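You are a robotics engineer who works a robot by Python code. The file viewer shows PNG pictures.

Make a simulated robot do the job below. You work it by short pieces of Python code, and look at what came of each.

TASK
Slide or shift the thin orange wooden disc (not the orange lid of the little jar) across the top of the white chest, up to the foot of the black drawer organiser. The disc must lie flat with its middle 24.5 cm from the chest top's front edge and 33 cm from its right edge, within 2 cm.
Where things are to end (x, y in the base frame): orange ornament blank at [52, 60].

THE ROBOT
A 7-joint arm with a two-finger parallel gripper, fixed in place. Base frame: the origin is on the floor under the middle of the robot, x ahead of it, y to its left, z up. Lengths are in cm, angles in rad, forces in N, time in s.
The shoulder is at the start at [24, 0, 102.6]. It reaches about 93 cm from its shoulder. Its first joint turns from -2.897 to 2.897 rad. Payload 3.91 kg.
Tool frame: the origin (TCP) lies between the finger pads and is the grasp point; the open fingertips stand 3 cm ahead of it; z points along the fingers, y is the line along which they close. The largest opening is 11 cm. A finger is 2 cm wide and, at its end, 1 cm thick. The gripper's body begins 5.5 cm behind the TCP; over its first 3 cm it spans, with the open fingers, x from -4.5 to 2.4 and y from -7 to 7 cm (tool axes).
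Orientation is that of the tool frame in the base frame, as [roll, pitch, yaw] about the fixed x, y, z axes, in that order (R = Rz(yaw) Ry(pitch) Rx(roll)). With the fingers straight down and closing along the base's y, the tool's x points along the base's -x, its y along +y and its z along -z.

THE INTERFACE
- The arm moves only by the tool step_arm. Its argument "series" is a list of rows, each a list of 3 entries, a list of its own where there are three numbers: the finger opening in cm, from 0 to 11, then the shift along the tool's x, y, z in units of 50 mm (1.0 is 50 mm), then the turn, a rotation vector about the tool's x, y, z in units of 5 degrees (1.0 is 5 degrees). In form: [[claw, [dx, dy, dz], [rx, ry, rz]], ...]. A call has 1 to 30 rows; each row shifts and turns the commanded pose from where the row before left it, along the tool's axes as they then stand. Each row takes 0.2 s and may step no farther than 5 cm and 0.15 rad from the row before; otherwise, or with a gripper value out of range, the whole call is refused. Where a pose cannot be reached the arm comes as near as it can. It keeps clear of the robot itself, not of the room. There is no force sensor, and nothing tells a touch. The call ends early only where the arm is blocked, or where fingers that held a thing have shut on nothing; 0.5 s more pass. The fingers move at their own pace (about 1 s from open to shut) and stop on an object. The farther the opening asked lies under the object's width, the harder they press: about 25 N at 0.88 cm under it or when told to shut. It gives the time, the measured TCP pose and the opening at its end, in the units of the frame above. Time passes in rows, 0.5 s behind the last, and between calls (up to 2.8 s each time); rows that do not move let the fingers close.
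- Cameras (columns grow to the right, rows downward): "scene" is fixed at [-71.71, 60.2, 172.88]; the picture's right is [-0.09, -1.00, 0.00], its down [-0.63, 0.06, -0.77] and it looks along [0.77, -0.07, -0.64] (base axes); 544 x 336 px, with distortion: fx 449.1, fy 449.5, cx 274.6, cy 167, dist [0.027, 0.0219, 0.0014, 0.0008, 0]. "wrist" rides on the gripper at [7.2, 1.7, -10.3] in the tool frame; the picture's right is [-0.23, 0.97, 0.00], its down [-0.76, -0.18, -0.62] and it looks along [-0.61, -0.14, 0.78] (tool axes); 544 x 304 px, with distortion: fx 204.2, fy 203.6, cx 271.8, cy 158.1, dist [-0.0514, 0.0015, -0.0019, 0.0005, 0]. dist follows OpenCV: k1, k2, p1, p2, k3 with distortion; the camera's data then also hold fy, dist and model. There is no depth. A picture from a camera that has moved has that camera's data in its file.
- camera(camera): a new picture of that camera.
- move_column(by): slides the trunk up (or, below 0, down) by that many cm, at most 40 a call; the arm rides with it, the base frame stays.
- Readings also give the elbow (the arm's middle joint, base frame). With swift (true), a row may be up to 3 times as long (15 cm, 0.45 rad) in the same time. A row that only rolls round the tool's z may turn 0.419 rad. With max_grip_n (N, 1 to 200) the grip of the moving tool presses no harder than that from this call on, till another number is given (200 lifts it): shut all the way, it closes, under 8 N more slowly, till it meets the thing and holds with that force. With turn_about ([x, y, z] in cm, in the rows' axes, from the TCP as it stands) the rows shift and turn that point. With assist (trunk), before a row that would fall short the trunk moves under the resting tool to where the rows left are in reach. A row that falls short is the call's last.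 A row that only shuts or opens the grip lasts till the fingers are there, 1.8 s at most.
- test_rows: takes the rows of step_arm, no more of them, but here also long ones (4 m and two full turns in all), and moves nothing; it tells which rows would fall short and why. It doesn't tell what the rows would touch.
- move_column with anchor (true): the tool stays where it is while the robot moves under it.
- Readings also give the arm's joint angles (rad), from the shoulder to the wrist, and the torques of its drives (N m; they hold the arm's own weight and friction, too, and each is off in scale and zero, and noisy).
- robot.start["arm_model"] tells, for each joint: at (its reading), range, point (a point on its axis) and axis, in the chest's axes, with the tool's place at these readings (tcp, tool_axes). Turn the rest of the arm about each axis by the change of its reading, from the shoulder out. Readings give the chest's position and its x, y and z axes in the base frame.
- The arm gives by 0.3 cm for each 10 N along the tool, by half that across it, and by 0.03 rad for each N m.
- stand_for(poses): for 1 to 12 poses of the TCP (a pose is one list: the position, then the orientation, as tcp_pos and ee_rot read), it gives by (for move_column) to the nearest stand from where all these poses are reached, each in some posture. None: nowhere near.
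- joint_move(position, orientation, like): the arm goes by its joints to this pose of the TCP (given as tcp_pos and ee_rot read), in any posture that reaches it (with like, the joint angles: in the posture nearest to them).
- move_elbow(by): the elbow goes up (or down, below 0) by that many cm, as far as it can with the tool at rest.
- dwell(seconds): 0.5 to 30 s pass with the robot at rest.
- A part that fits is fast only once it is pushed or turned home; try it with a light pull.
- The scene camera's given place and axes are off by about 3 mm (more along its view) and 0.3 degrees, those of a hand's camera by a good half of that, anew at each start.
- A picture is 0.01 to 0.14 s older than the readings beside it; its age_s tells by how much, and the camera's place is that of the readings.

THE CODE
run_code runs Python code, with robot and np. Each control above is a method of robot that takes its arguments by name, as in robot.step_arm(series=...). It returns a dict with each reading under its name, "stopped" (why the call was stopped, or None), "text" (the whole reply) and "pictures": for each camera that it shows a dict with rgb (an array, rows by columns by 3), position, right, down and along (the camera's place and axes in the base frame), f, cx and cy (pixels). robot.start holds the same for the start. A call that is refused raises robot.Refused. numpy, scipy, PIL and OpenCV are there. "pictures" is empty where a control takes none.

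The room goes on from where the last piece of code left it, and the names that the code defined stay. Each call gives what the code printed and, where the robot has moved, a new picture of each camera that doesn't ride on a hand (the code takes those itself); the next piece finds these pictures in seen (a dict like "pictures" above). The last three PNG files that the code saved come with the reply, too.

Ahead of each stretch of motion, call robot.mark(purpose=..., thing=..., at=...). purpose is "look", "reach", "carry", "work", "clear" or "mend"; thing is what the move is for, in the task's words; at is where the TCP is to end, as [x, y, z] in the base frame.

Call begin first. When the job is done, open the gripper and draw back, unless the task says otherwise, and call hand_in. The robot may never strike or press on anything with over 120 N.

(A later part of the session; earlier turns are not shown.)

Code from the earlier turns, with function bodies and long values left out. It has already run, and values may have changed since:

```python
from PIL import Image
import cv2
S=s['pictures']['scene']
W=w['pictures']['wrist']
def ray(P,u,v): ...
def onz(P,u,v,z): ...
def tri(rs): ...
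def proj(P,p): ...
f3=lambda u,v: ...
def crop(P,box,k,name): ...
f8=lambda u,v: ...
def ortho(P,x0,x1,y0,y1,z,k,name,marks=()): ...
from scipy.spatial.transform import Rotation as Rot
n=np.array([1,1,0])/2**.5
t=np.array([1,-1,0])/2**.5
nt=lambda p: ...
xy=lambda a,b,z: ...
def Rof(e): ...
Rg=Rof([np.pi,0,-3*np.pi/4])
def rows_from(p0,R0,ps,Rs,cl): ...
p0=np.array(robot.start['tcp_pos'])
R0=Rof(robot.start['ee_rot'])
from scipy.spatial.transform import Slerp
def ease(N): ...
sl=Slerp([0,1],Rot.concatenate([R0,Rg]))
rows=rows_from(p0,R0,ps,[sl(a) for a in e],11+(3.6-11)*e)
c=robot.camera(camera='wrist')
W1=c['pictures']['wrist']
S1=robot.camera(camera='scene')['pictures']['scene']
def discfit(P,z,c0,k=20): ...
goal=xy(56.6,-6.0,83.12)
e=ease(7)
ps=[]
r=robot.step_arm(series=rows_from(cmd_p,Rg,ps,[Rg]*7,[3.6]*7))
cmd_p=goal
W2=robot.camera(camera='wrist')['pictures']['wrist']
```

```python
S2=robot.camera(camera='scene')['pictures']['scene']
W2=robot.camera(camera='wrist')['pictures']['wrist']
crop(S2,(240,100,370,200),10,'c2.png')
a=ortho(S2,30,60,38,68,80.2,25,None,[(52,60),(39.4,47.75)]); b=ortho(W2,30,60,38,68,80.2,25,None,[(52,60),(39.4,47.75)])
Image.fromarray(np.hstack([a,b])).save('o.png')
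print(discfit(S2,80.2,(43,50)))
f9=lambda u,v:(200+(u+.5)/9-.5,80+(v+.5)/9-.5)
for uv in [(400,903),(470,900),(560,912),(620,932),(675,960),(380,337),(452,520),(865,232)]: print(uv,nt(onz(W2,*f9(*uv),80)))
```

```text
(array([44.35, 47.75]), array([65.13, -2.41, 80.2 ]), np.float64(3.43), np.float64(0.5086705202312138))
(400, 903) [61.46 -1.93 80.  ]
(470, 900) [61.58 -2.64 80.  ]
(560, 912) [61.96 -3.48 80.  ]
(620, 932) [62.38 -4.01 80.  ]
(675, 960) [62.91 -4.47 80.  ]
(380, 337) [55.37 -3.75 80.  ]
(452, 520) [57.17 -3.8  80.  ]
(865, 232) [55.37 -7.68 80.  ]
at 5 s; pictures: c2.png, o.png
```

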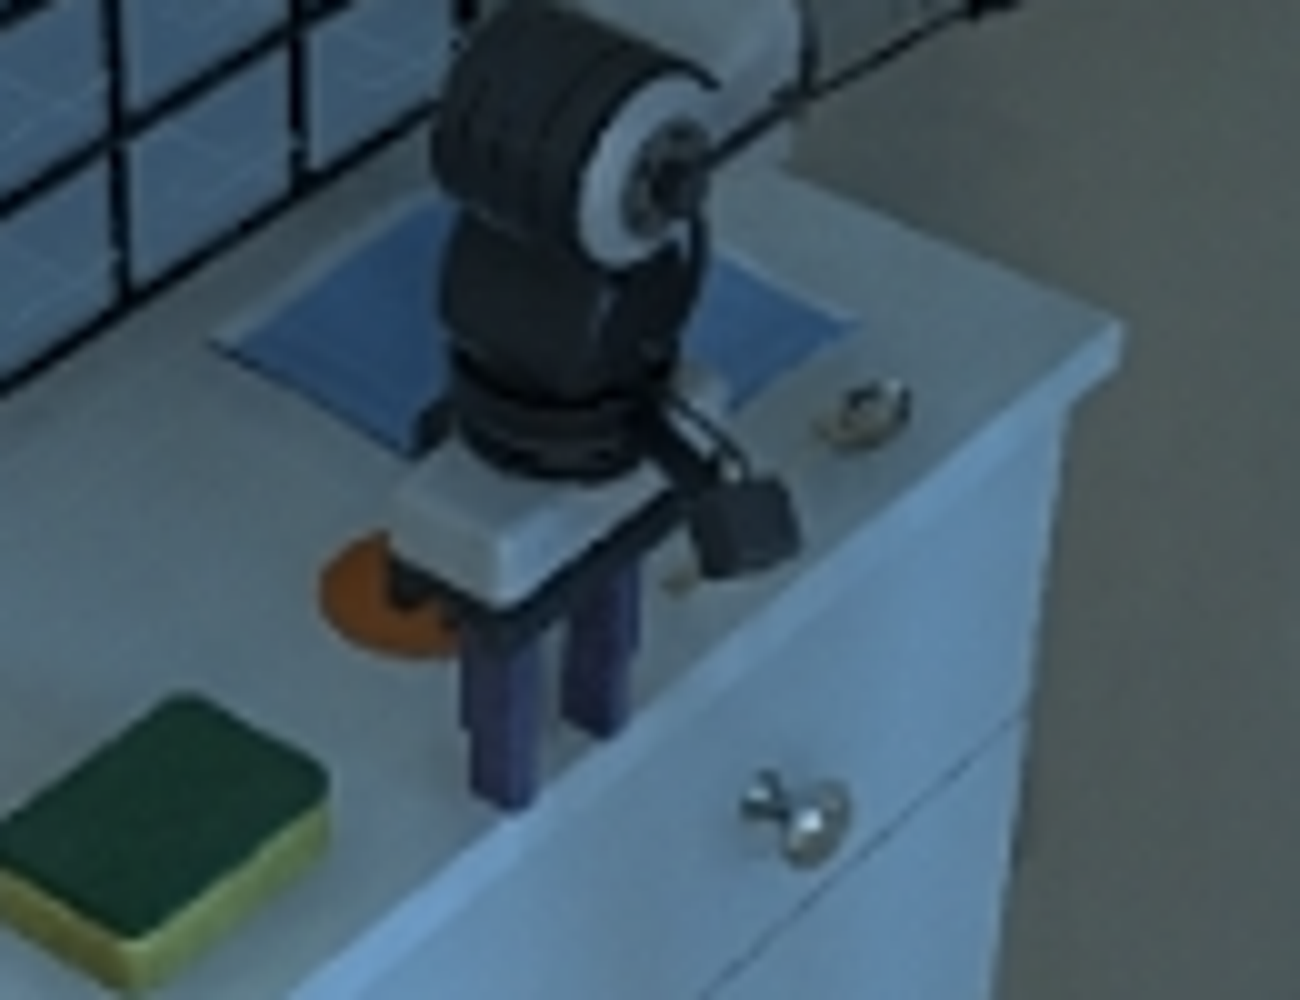

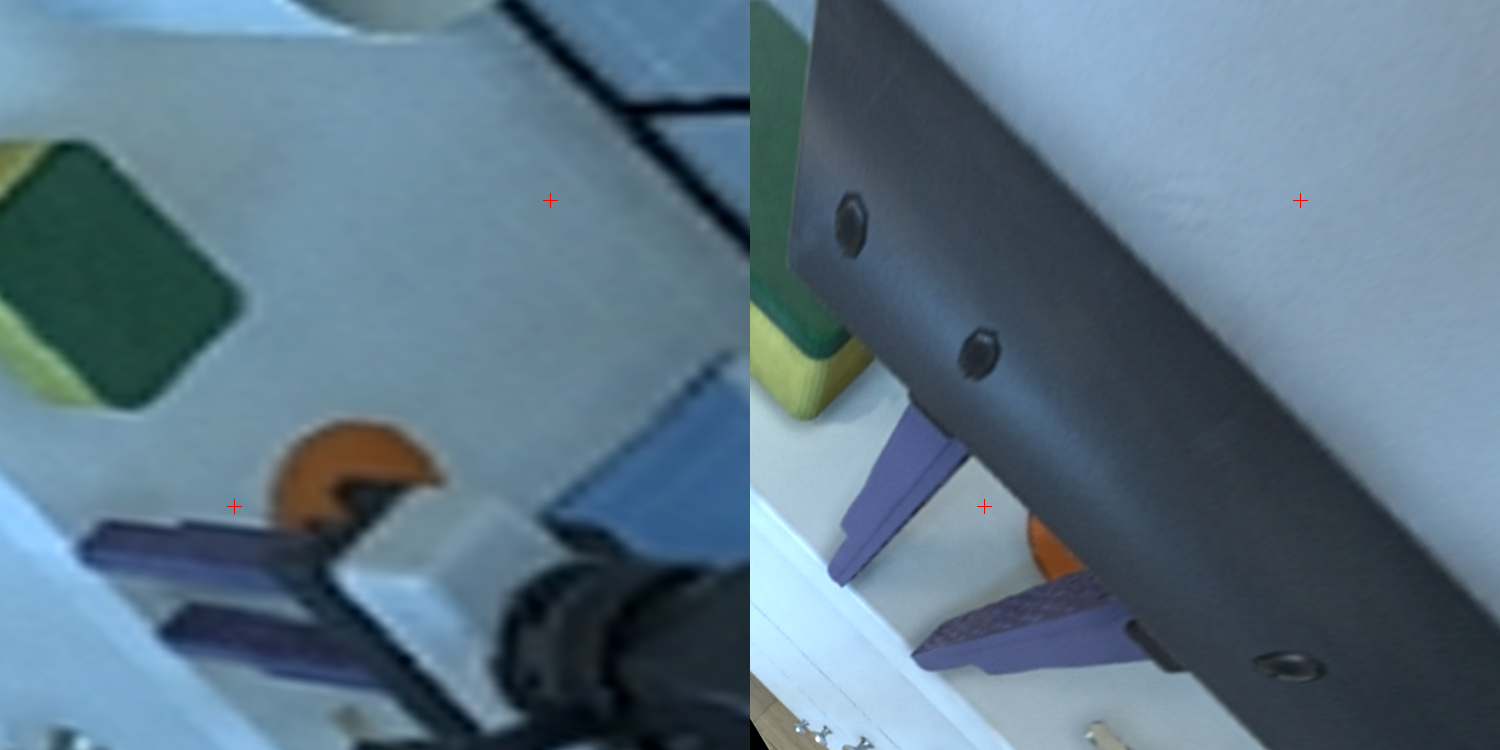

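```python
# plane height by matching flat features (card line, cloth edge, front edge) between W1 and W2
def ont(P,n0,n1,t0,t1,z,k=20):
    a,b=np.meshgrid(np.arange(n0,n1,1/k),np.arange(t0,t1,1/k),indexing='ij')
    pts=a.reshape(-1,1)*n+b.reshape(-1,1)*t+np.array([0,0,z])
    uv=proj(P,pts).reshape(*a.shape,2).astype(np.float32)
    return cv2.remap(P['rgb'].astype(np.float32),uv[...,0],uv[...,1],cv2.INTER_CUBIC)
def ncc(a,b):
    a=a-a.mean((0,1));b=b-b.mean((0,1));return (a*b).sum()/np.sqrt((a*a).sum()*(b*b).sum())
zs=np.arange(79.2,81,.04)
for name,box in [('card',(58.8,59.9,-27.8,-26.6)),('card2',(64.6,66,-31.5,-29.5)),('cloth',(61.8,64.5,17,21)),('edge',(55.3,56.5,-16,-11)),('edge',(55.3,56.5,2,8))]:
    sc=[ncc(ont(W1,*box,z),ont(W2,*box,z)) for z in zs]; print(name,zs[np.argmax(sc)],max(sc))
```

```text
code9:9: RuntimeWarning: invalid value encountered in scalar divide
  a=a-a.mean((0,1));b=b-b.mean((0,1));return (a*b).sum()/np.sqrt((a*a).sum()*(b*b).sum())
card 80.12000000000015 0.47717446
card2 80.68000000000023 0.116940714
cloth 79.52000000000005 0.97508085
edge 79.24000000000001 0.97721195
edge 79.2 0.95468664
at 5 s; pictures: none, as the robot has not moved
```

```python
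cur=np.array(r['tcp_pos']); zt=cur[2]
B=[cur,xy(58,-2.0,zt),xy(59,-1.3,zt),xy(62.6,-2.15,zt)]
e=ease(9)
ps=[(1-a)**3*B[0]+3*a*(1-a)**2*B[1]+3*a*a*(1-a)*B[2]+a**3*B[3] for a in e]
print([nt(p)[:2] for p in ps])
robot.mark(purpose='work',thing='thin orange wooden disc',at=ps[-1].tolist())
r=robot.step_arm(series=rows_from(cur,Rg,ps,[Rg]*9,[3.6]*9)); print(r['text']); print(nt(np.array(r['tcp_pos'])))
W3=robot.camera(camera='wrist')['pictures']['wrist']
Image.fromarray(W3['rgb']).resize((1632,912),Image.LANCZOS).save('w.png')
print(discfit(W3,80.0,(45,48)))
```

```text
[array([56.39, -5.47]), array([56.83, -4.59]), array([57.47, -3.51]), array([58.27, -2.57]), array([59.23, -2.  ]), array([60.33, -1.83]), array([61.44, -1.92]), array([62.28, -2.08]), array([62.6 , -2.15])]
t: 7.2
tcp_pos: [42.81, 45.98, 82.96]
ee_rot: [3.139, -0.001, -2.357]
opening: 3.69
joint angles: [-0.271, 1.552, -1.534, 1.824, -1.578, 1.611, -1.833]
joint torques: [-0.23, 11.79, 7.86, -0.82, 0.22, -0.2, -0.09]
elbow: [57.72, 12.93, 101.85]
joints allow a turn about the tool's z of: [4.887, -1.047]
trunk travel left (down, up): [-54.1, 14.2]
chest position: [13.96, -0.02, 102.65]
chest axes: [[1.0, 0.0, 0.0], [0.0, 1.0, 0.0001], [0.0, -0.0001, 1.0]]
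[62.78 -2.24 82.96]
(array([45.86, 48.85]), array([66.97, -2.11, 80.  ]), np.float64(3.49), np.float64(0.37537537537537535))
at 7 s; pictures: scene, w.png
```

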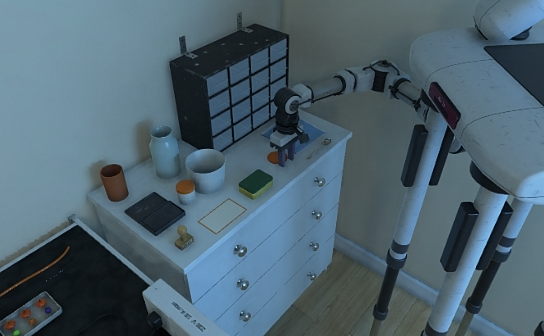

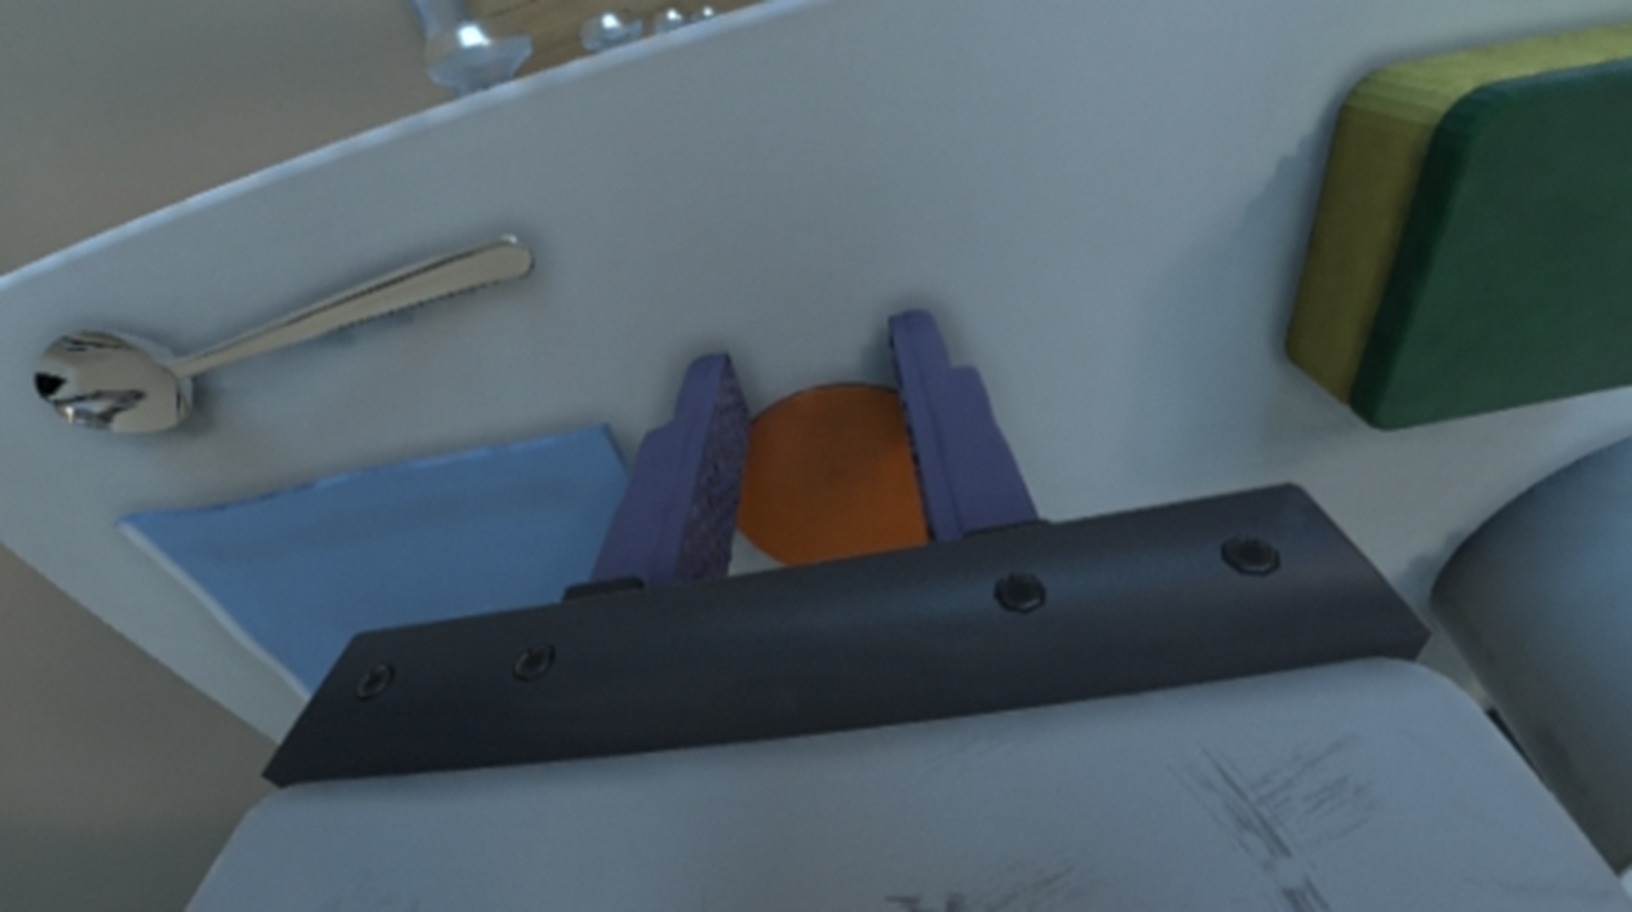

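```python
cur=np.array(r['tcp_pos']); goal=xy(75.4,-5.85,cur[2])
e=ease(14); ps=[cur+(goal-cur)*a for a in e]
robot.mark(purpose='work',thing='thin orange wooden disc',at=goal.tolist())
r=robot.step_arm(series=rows_from(cur,Rg,ps,[Rg]*14,[3.6]*14)); print(r['text']); print(nt(np.array(r['tcp_pos'])))
W4=robot.camera(camera='wrist')['pictures']['wrist']; S4=robot.camera(camera='scene')['pictures']['scene']
Image.fromarray(W4['rgb']).resize((1632,912),Image.LANCZOS).save('w.png')
crop(S4,(190,60,350,200),8,'c.png')
print(discfit(W4,80.15,(52,60)))
try: print(discfit(S4,80.2,(52,60)))
except Exception as ex: print(ex)
```

```text
t: 10.3
tcp_pos: [49.32, 57.49, 83.11]
ee_rot: [3.139, -0.001, -2.357]
opening: 3.69
joint angles: [-0.539, 1.569, -1.543, 1.234, -1.58, 1.595, -2.152]
joint torques: [-0.46, 15.55, 6.82, -0.87, 0.26, -0.2, -0.1]
elbow: [53.01, 21.59, 102.51]
joints allow a turn about the tool's z of: [5.061, -0.698]
trunk travel left (down, up): [-54.1, 14.2]
chest position: [13.96, -0.02, 102.65]
chest axes: [[1.0, 0.0, 0.0], [0.0, 1.0, 0.0], [0.0, 0.0, 1.0]]
[75.53 -5.78 83.11]
(array([52.17, 60.17]), array([79.44, -5.66, 80.15]), np.float64(3.47), np.float64(0.3652694610778443))
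(array([51.99, 60.29]), array([79.4 , -5.87, 80.2 ]), np.float64(3.75), np.float64(0.509493670886076))
at 10 s; pictures: scene, w.png, c.png
```

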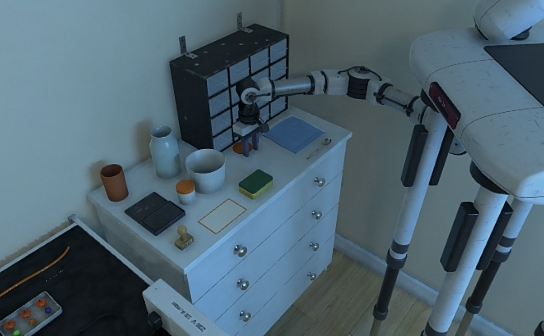

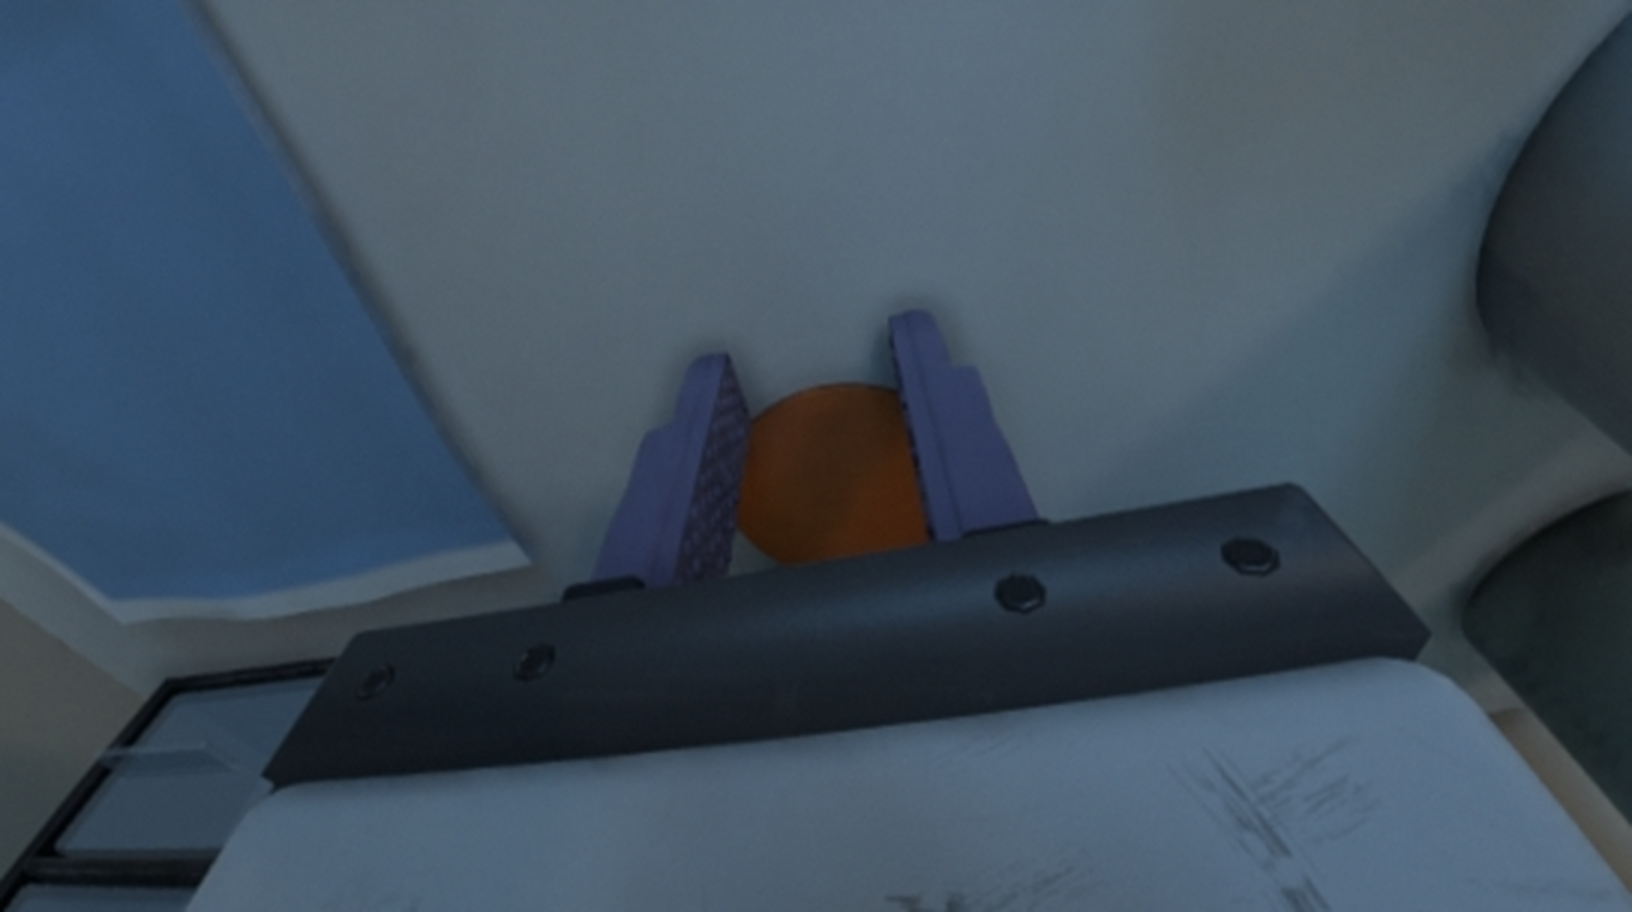

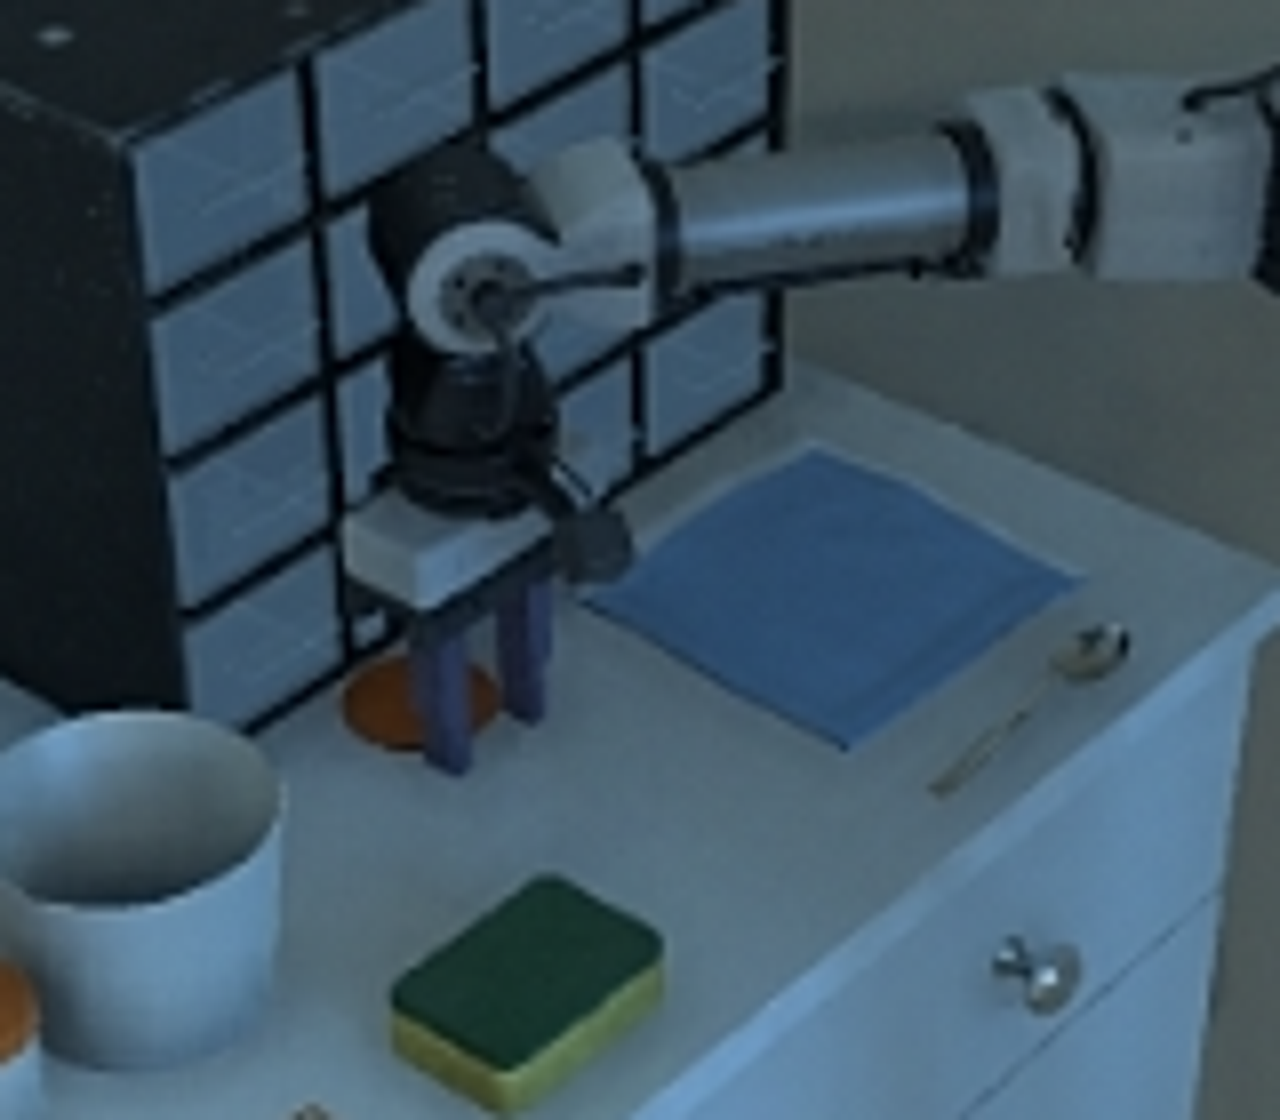

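```python
cur=np.array(r['tcp_pos']); goal=xy(62,-5.8,98)
e=ease(9); ps=[cur+(goal-cur)*a for a in e]
cl=[3.6,3.6,4.6,6,7.5,9,10.2,11,11]
robot.mark(purpose='clear',thing='thin orange wooden disc',at=goal.tolist())
r=robot.step_arm(series=rows_from(cur,Rg,ps,[Rg]*9,cl)); print(r['text'])
W5=robot.camera(camera='wrist')['pictures']['wrist']; S5=robot.camera(camera='scene')['pictures']['scene']
Image.fromarray(W5['rgb']).resize((1632,912),Image.LANCZOS).save('w.png')
Image.fromarray(S5['rgb']).resize((1632,1008),Image.LANCZOS).save('s.png')
for P in (S5,W5):
    try:
        d=discfit(P,80.15,(52,60)); print(d,'front',d[1][0]-55.5,'right',27.1-d[1][1])
    except Exception as ex: print(ex)
```

```text
t: 12.6
tcp_pos: [39.7, 47.67, 97.97]
ee_rot: [3.14, 0.0, -2.36]
opening: 10.97
joint angles: [-0.367, 1.827, -1.386, 1.703, -1.288, 1.714, -1.81]
joint torques: [-0.65, 11.48, 7.19, -3.83, 0.36, -0.02, -0.09]
elbow: [55.21, 15.93, 112.36]
joints allow a turn about the tool's z of: [4.887, -1.222]
trunk travel left (down, up): [-54.1, 14.2]
chest position: [14.02, -0.05, 102.47]
chest axes: [[1.0, 0.0, 0.0], [0.0, 1.0, 0.0001], [0.0, -0.0001, 1.0]]
(array([51.92, 60.7 ]), array([79.64, -6.21, 80.15]), np.float64(3.31), np.float64(0.8682170542635659)) front 24.13681466517839 right 33.3104939759576
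(array([51.95, 60.17]), array([79.28, -5.81, 80.15]), np.float64(3.34), np.float64(1.0)) front 23.777195170473377 right 32.913065877094255
at 13 s; pictures: scene, w.png, s.png
```

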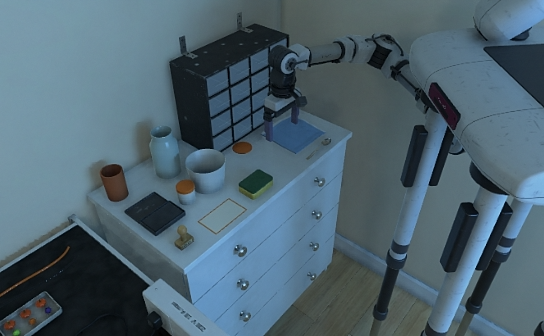

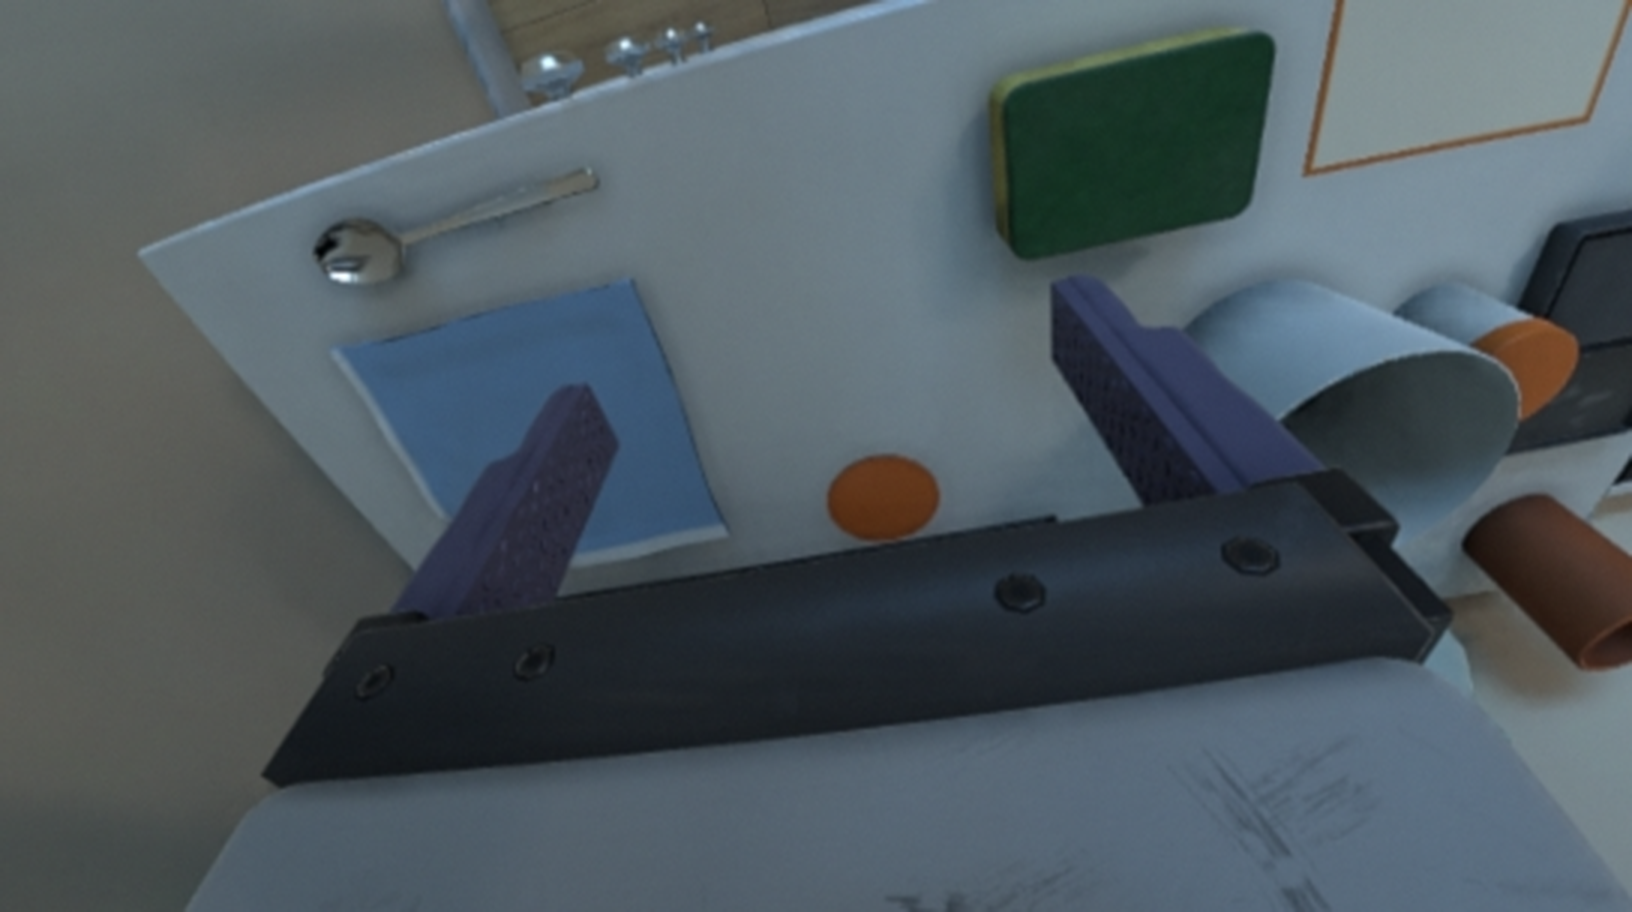

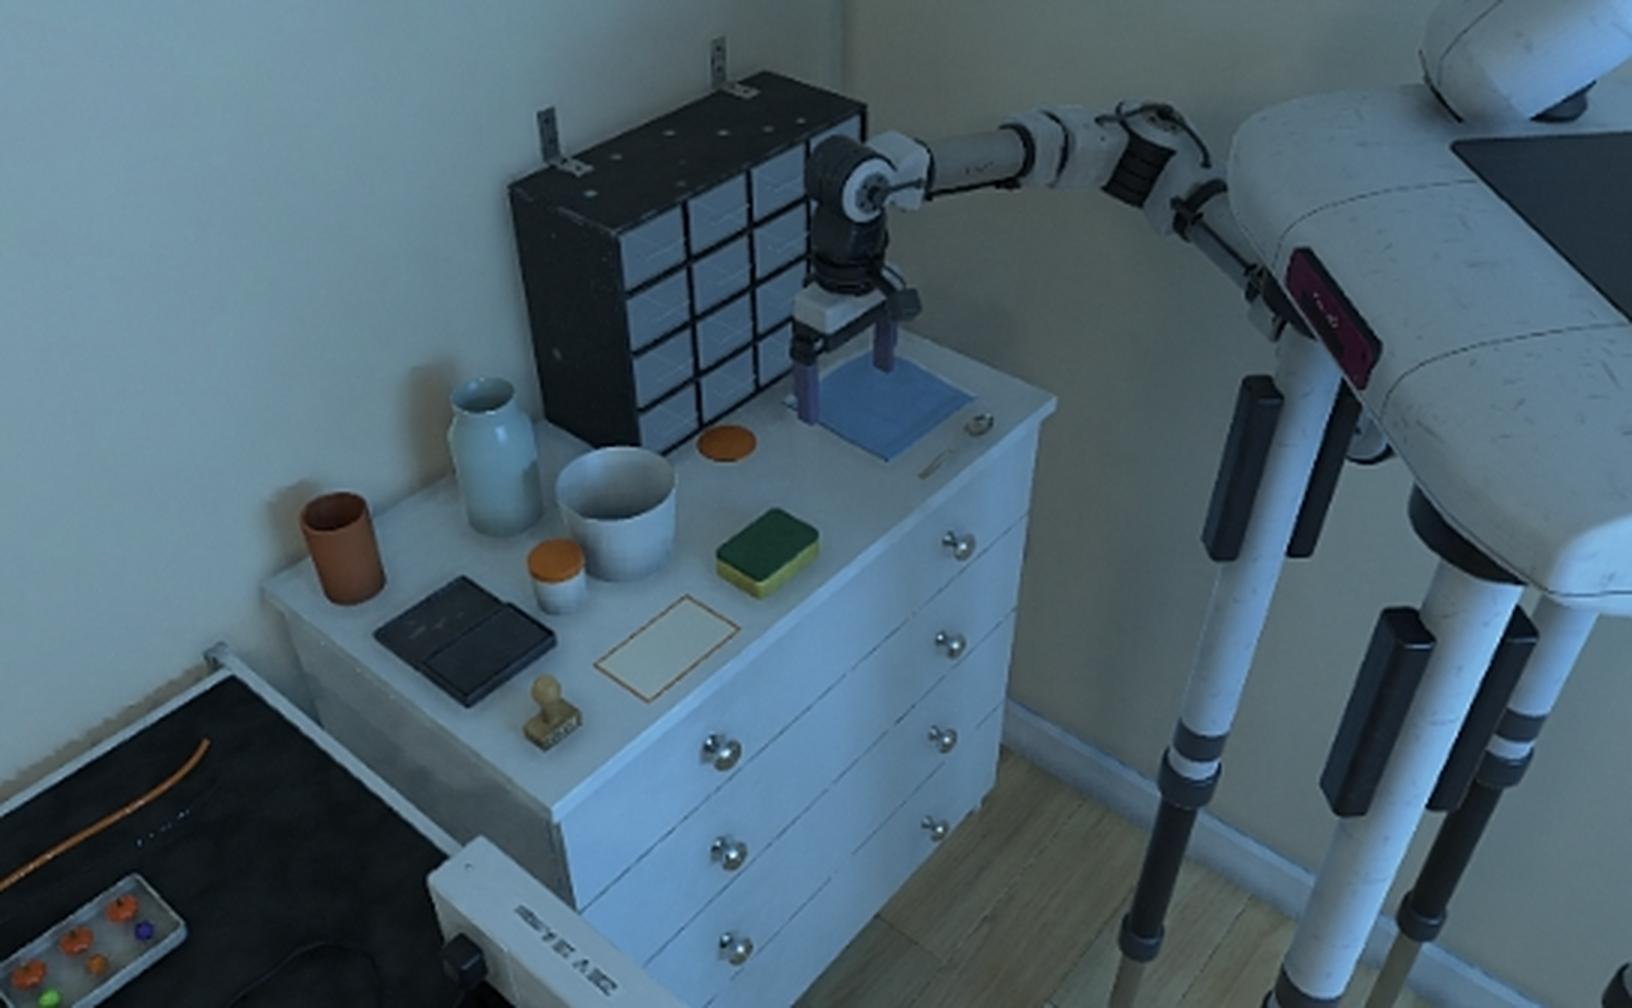

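Request:
hand_in()

```text
Handed in.
```

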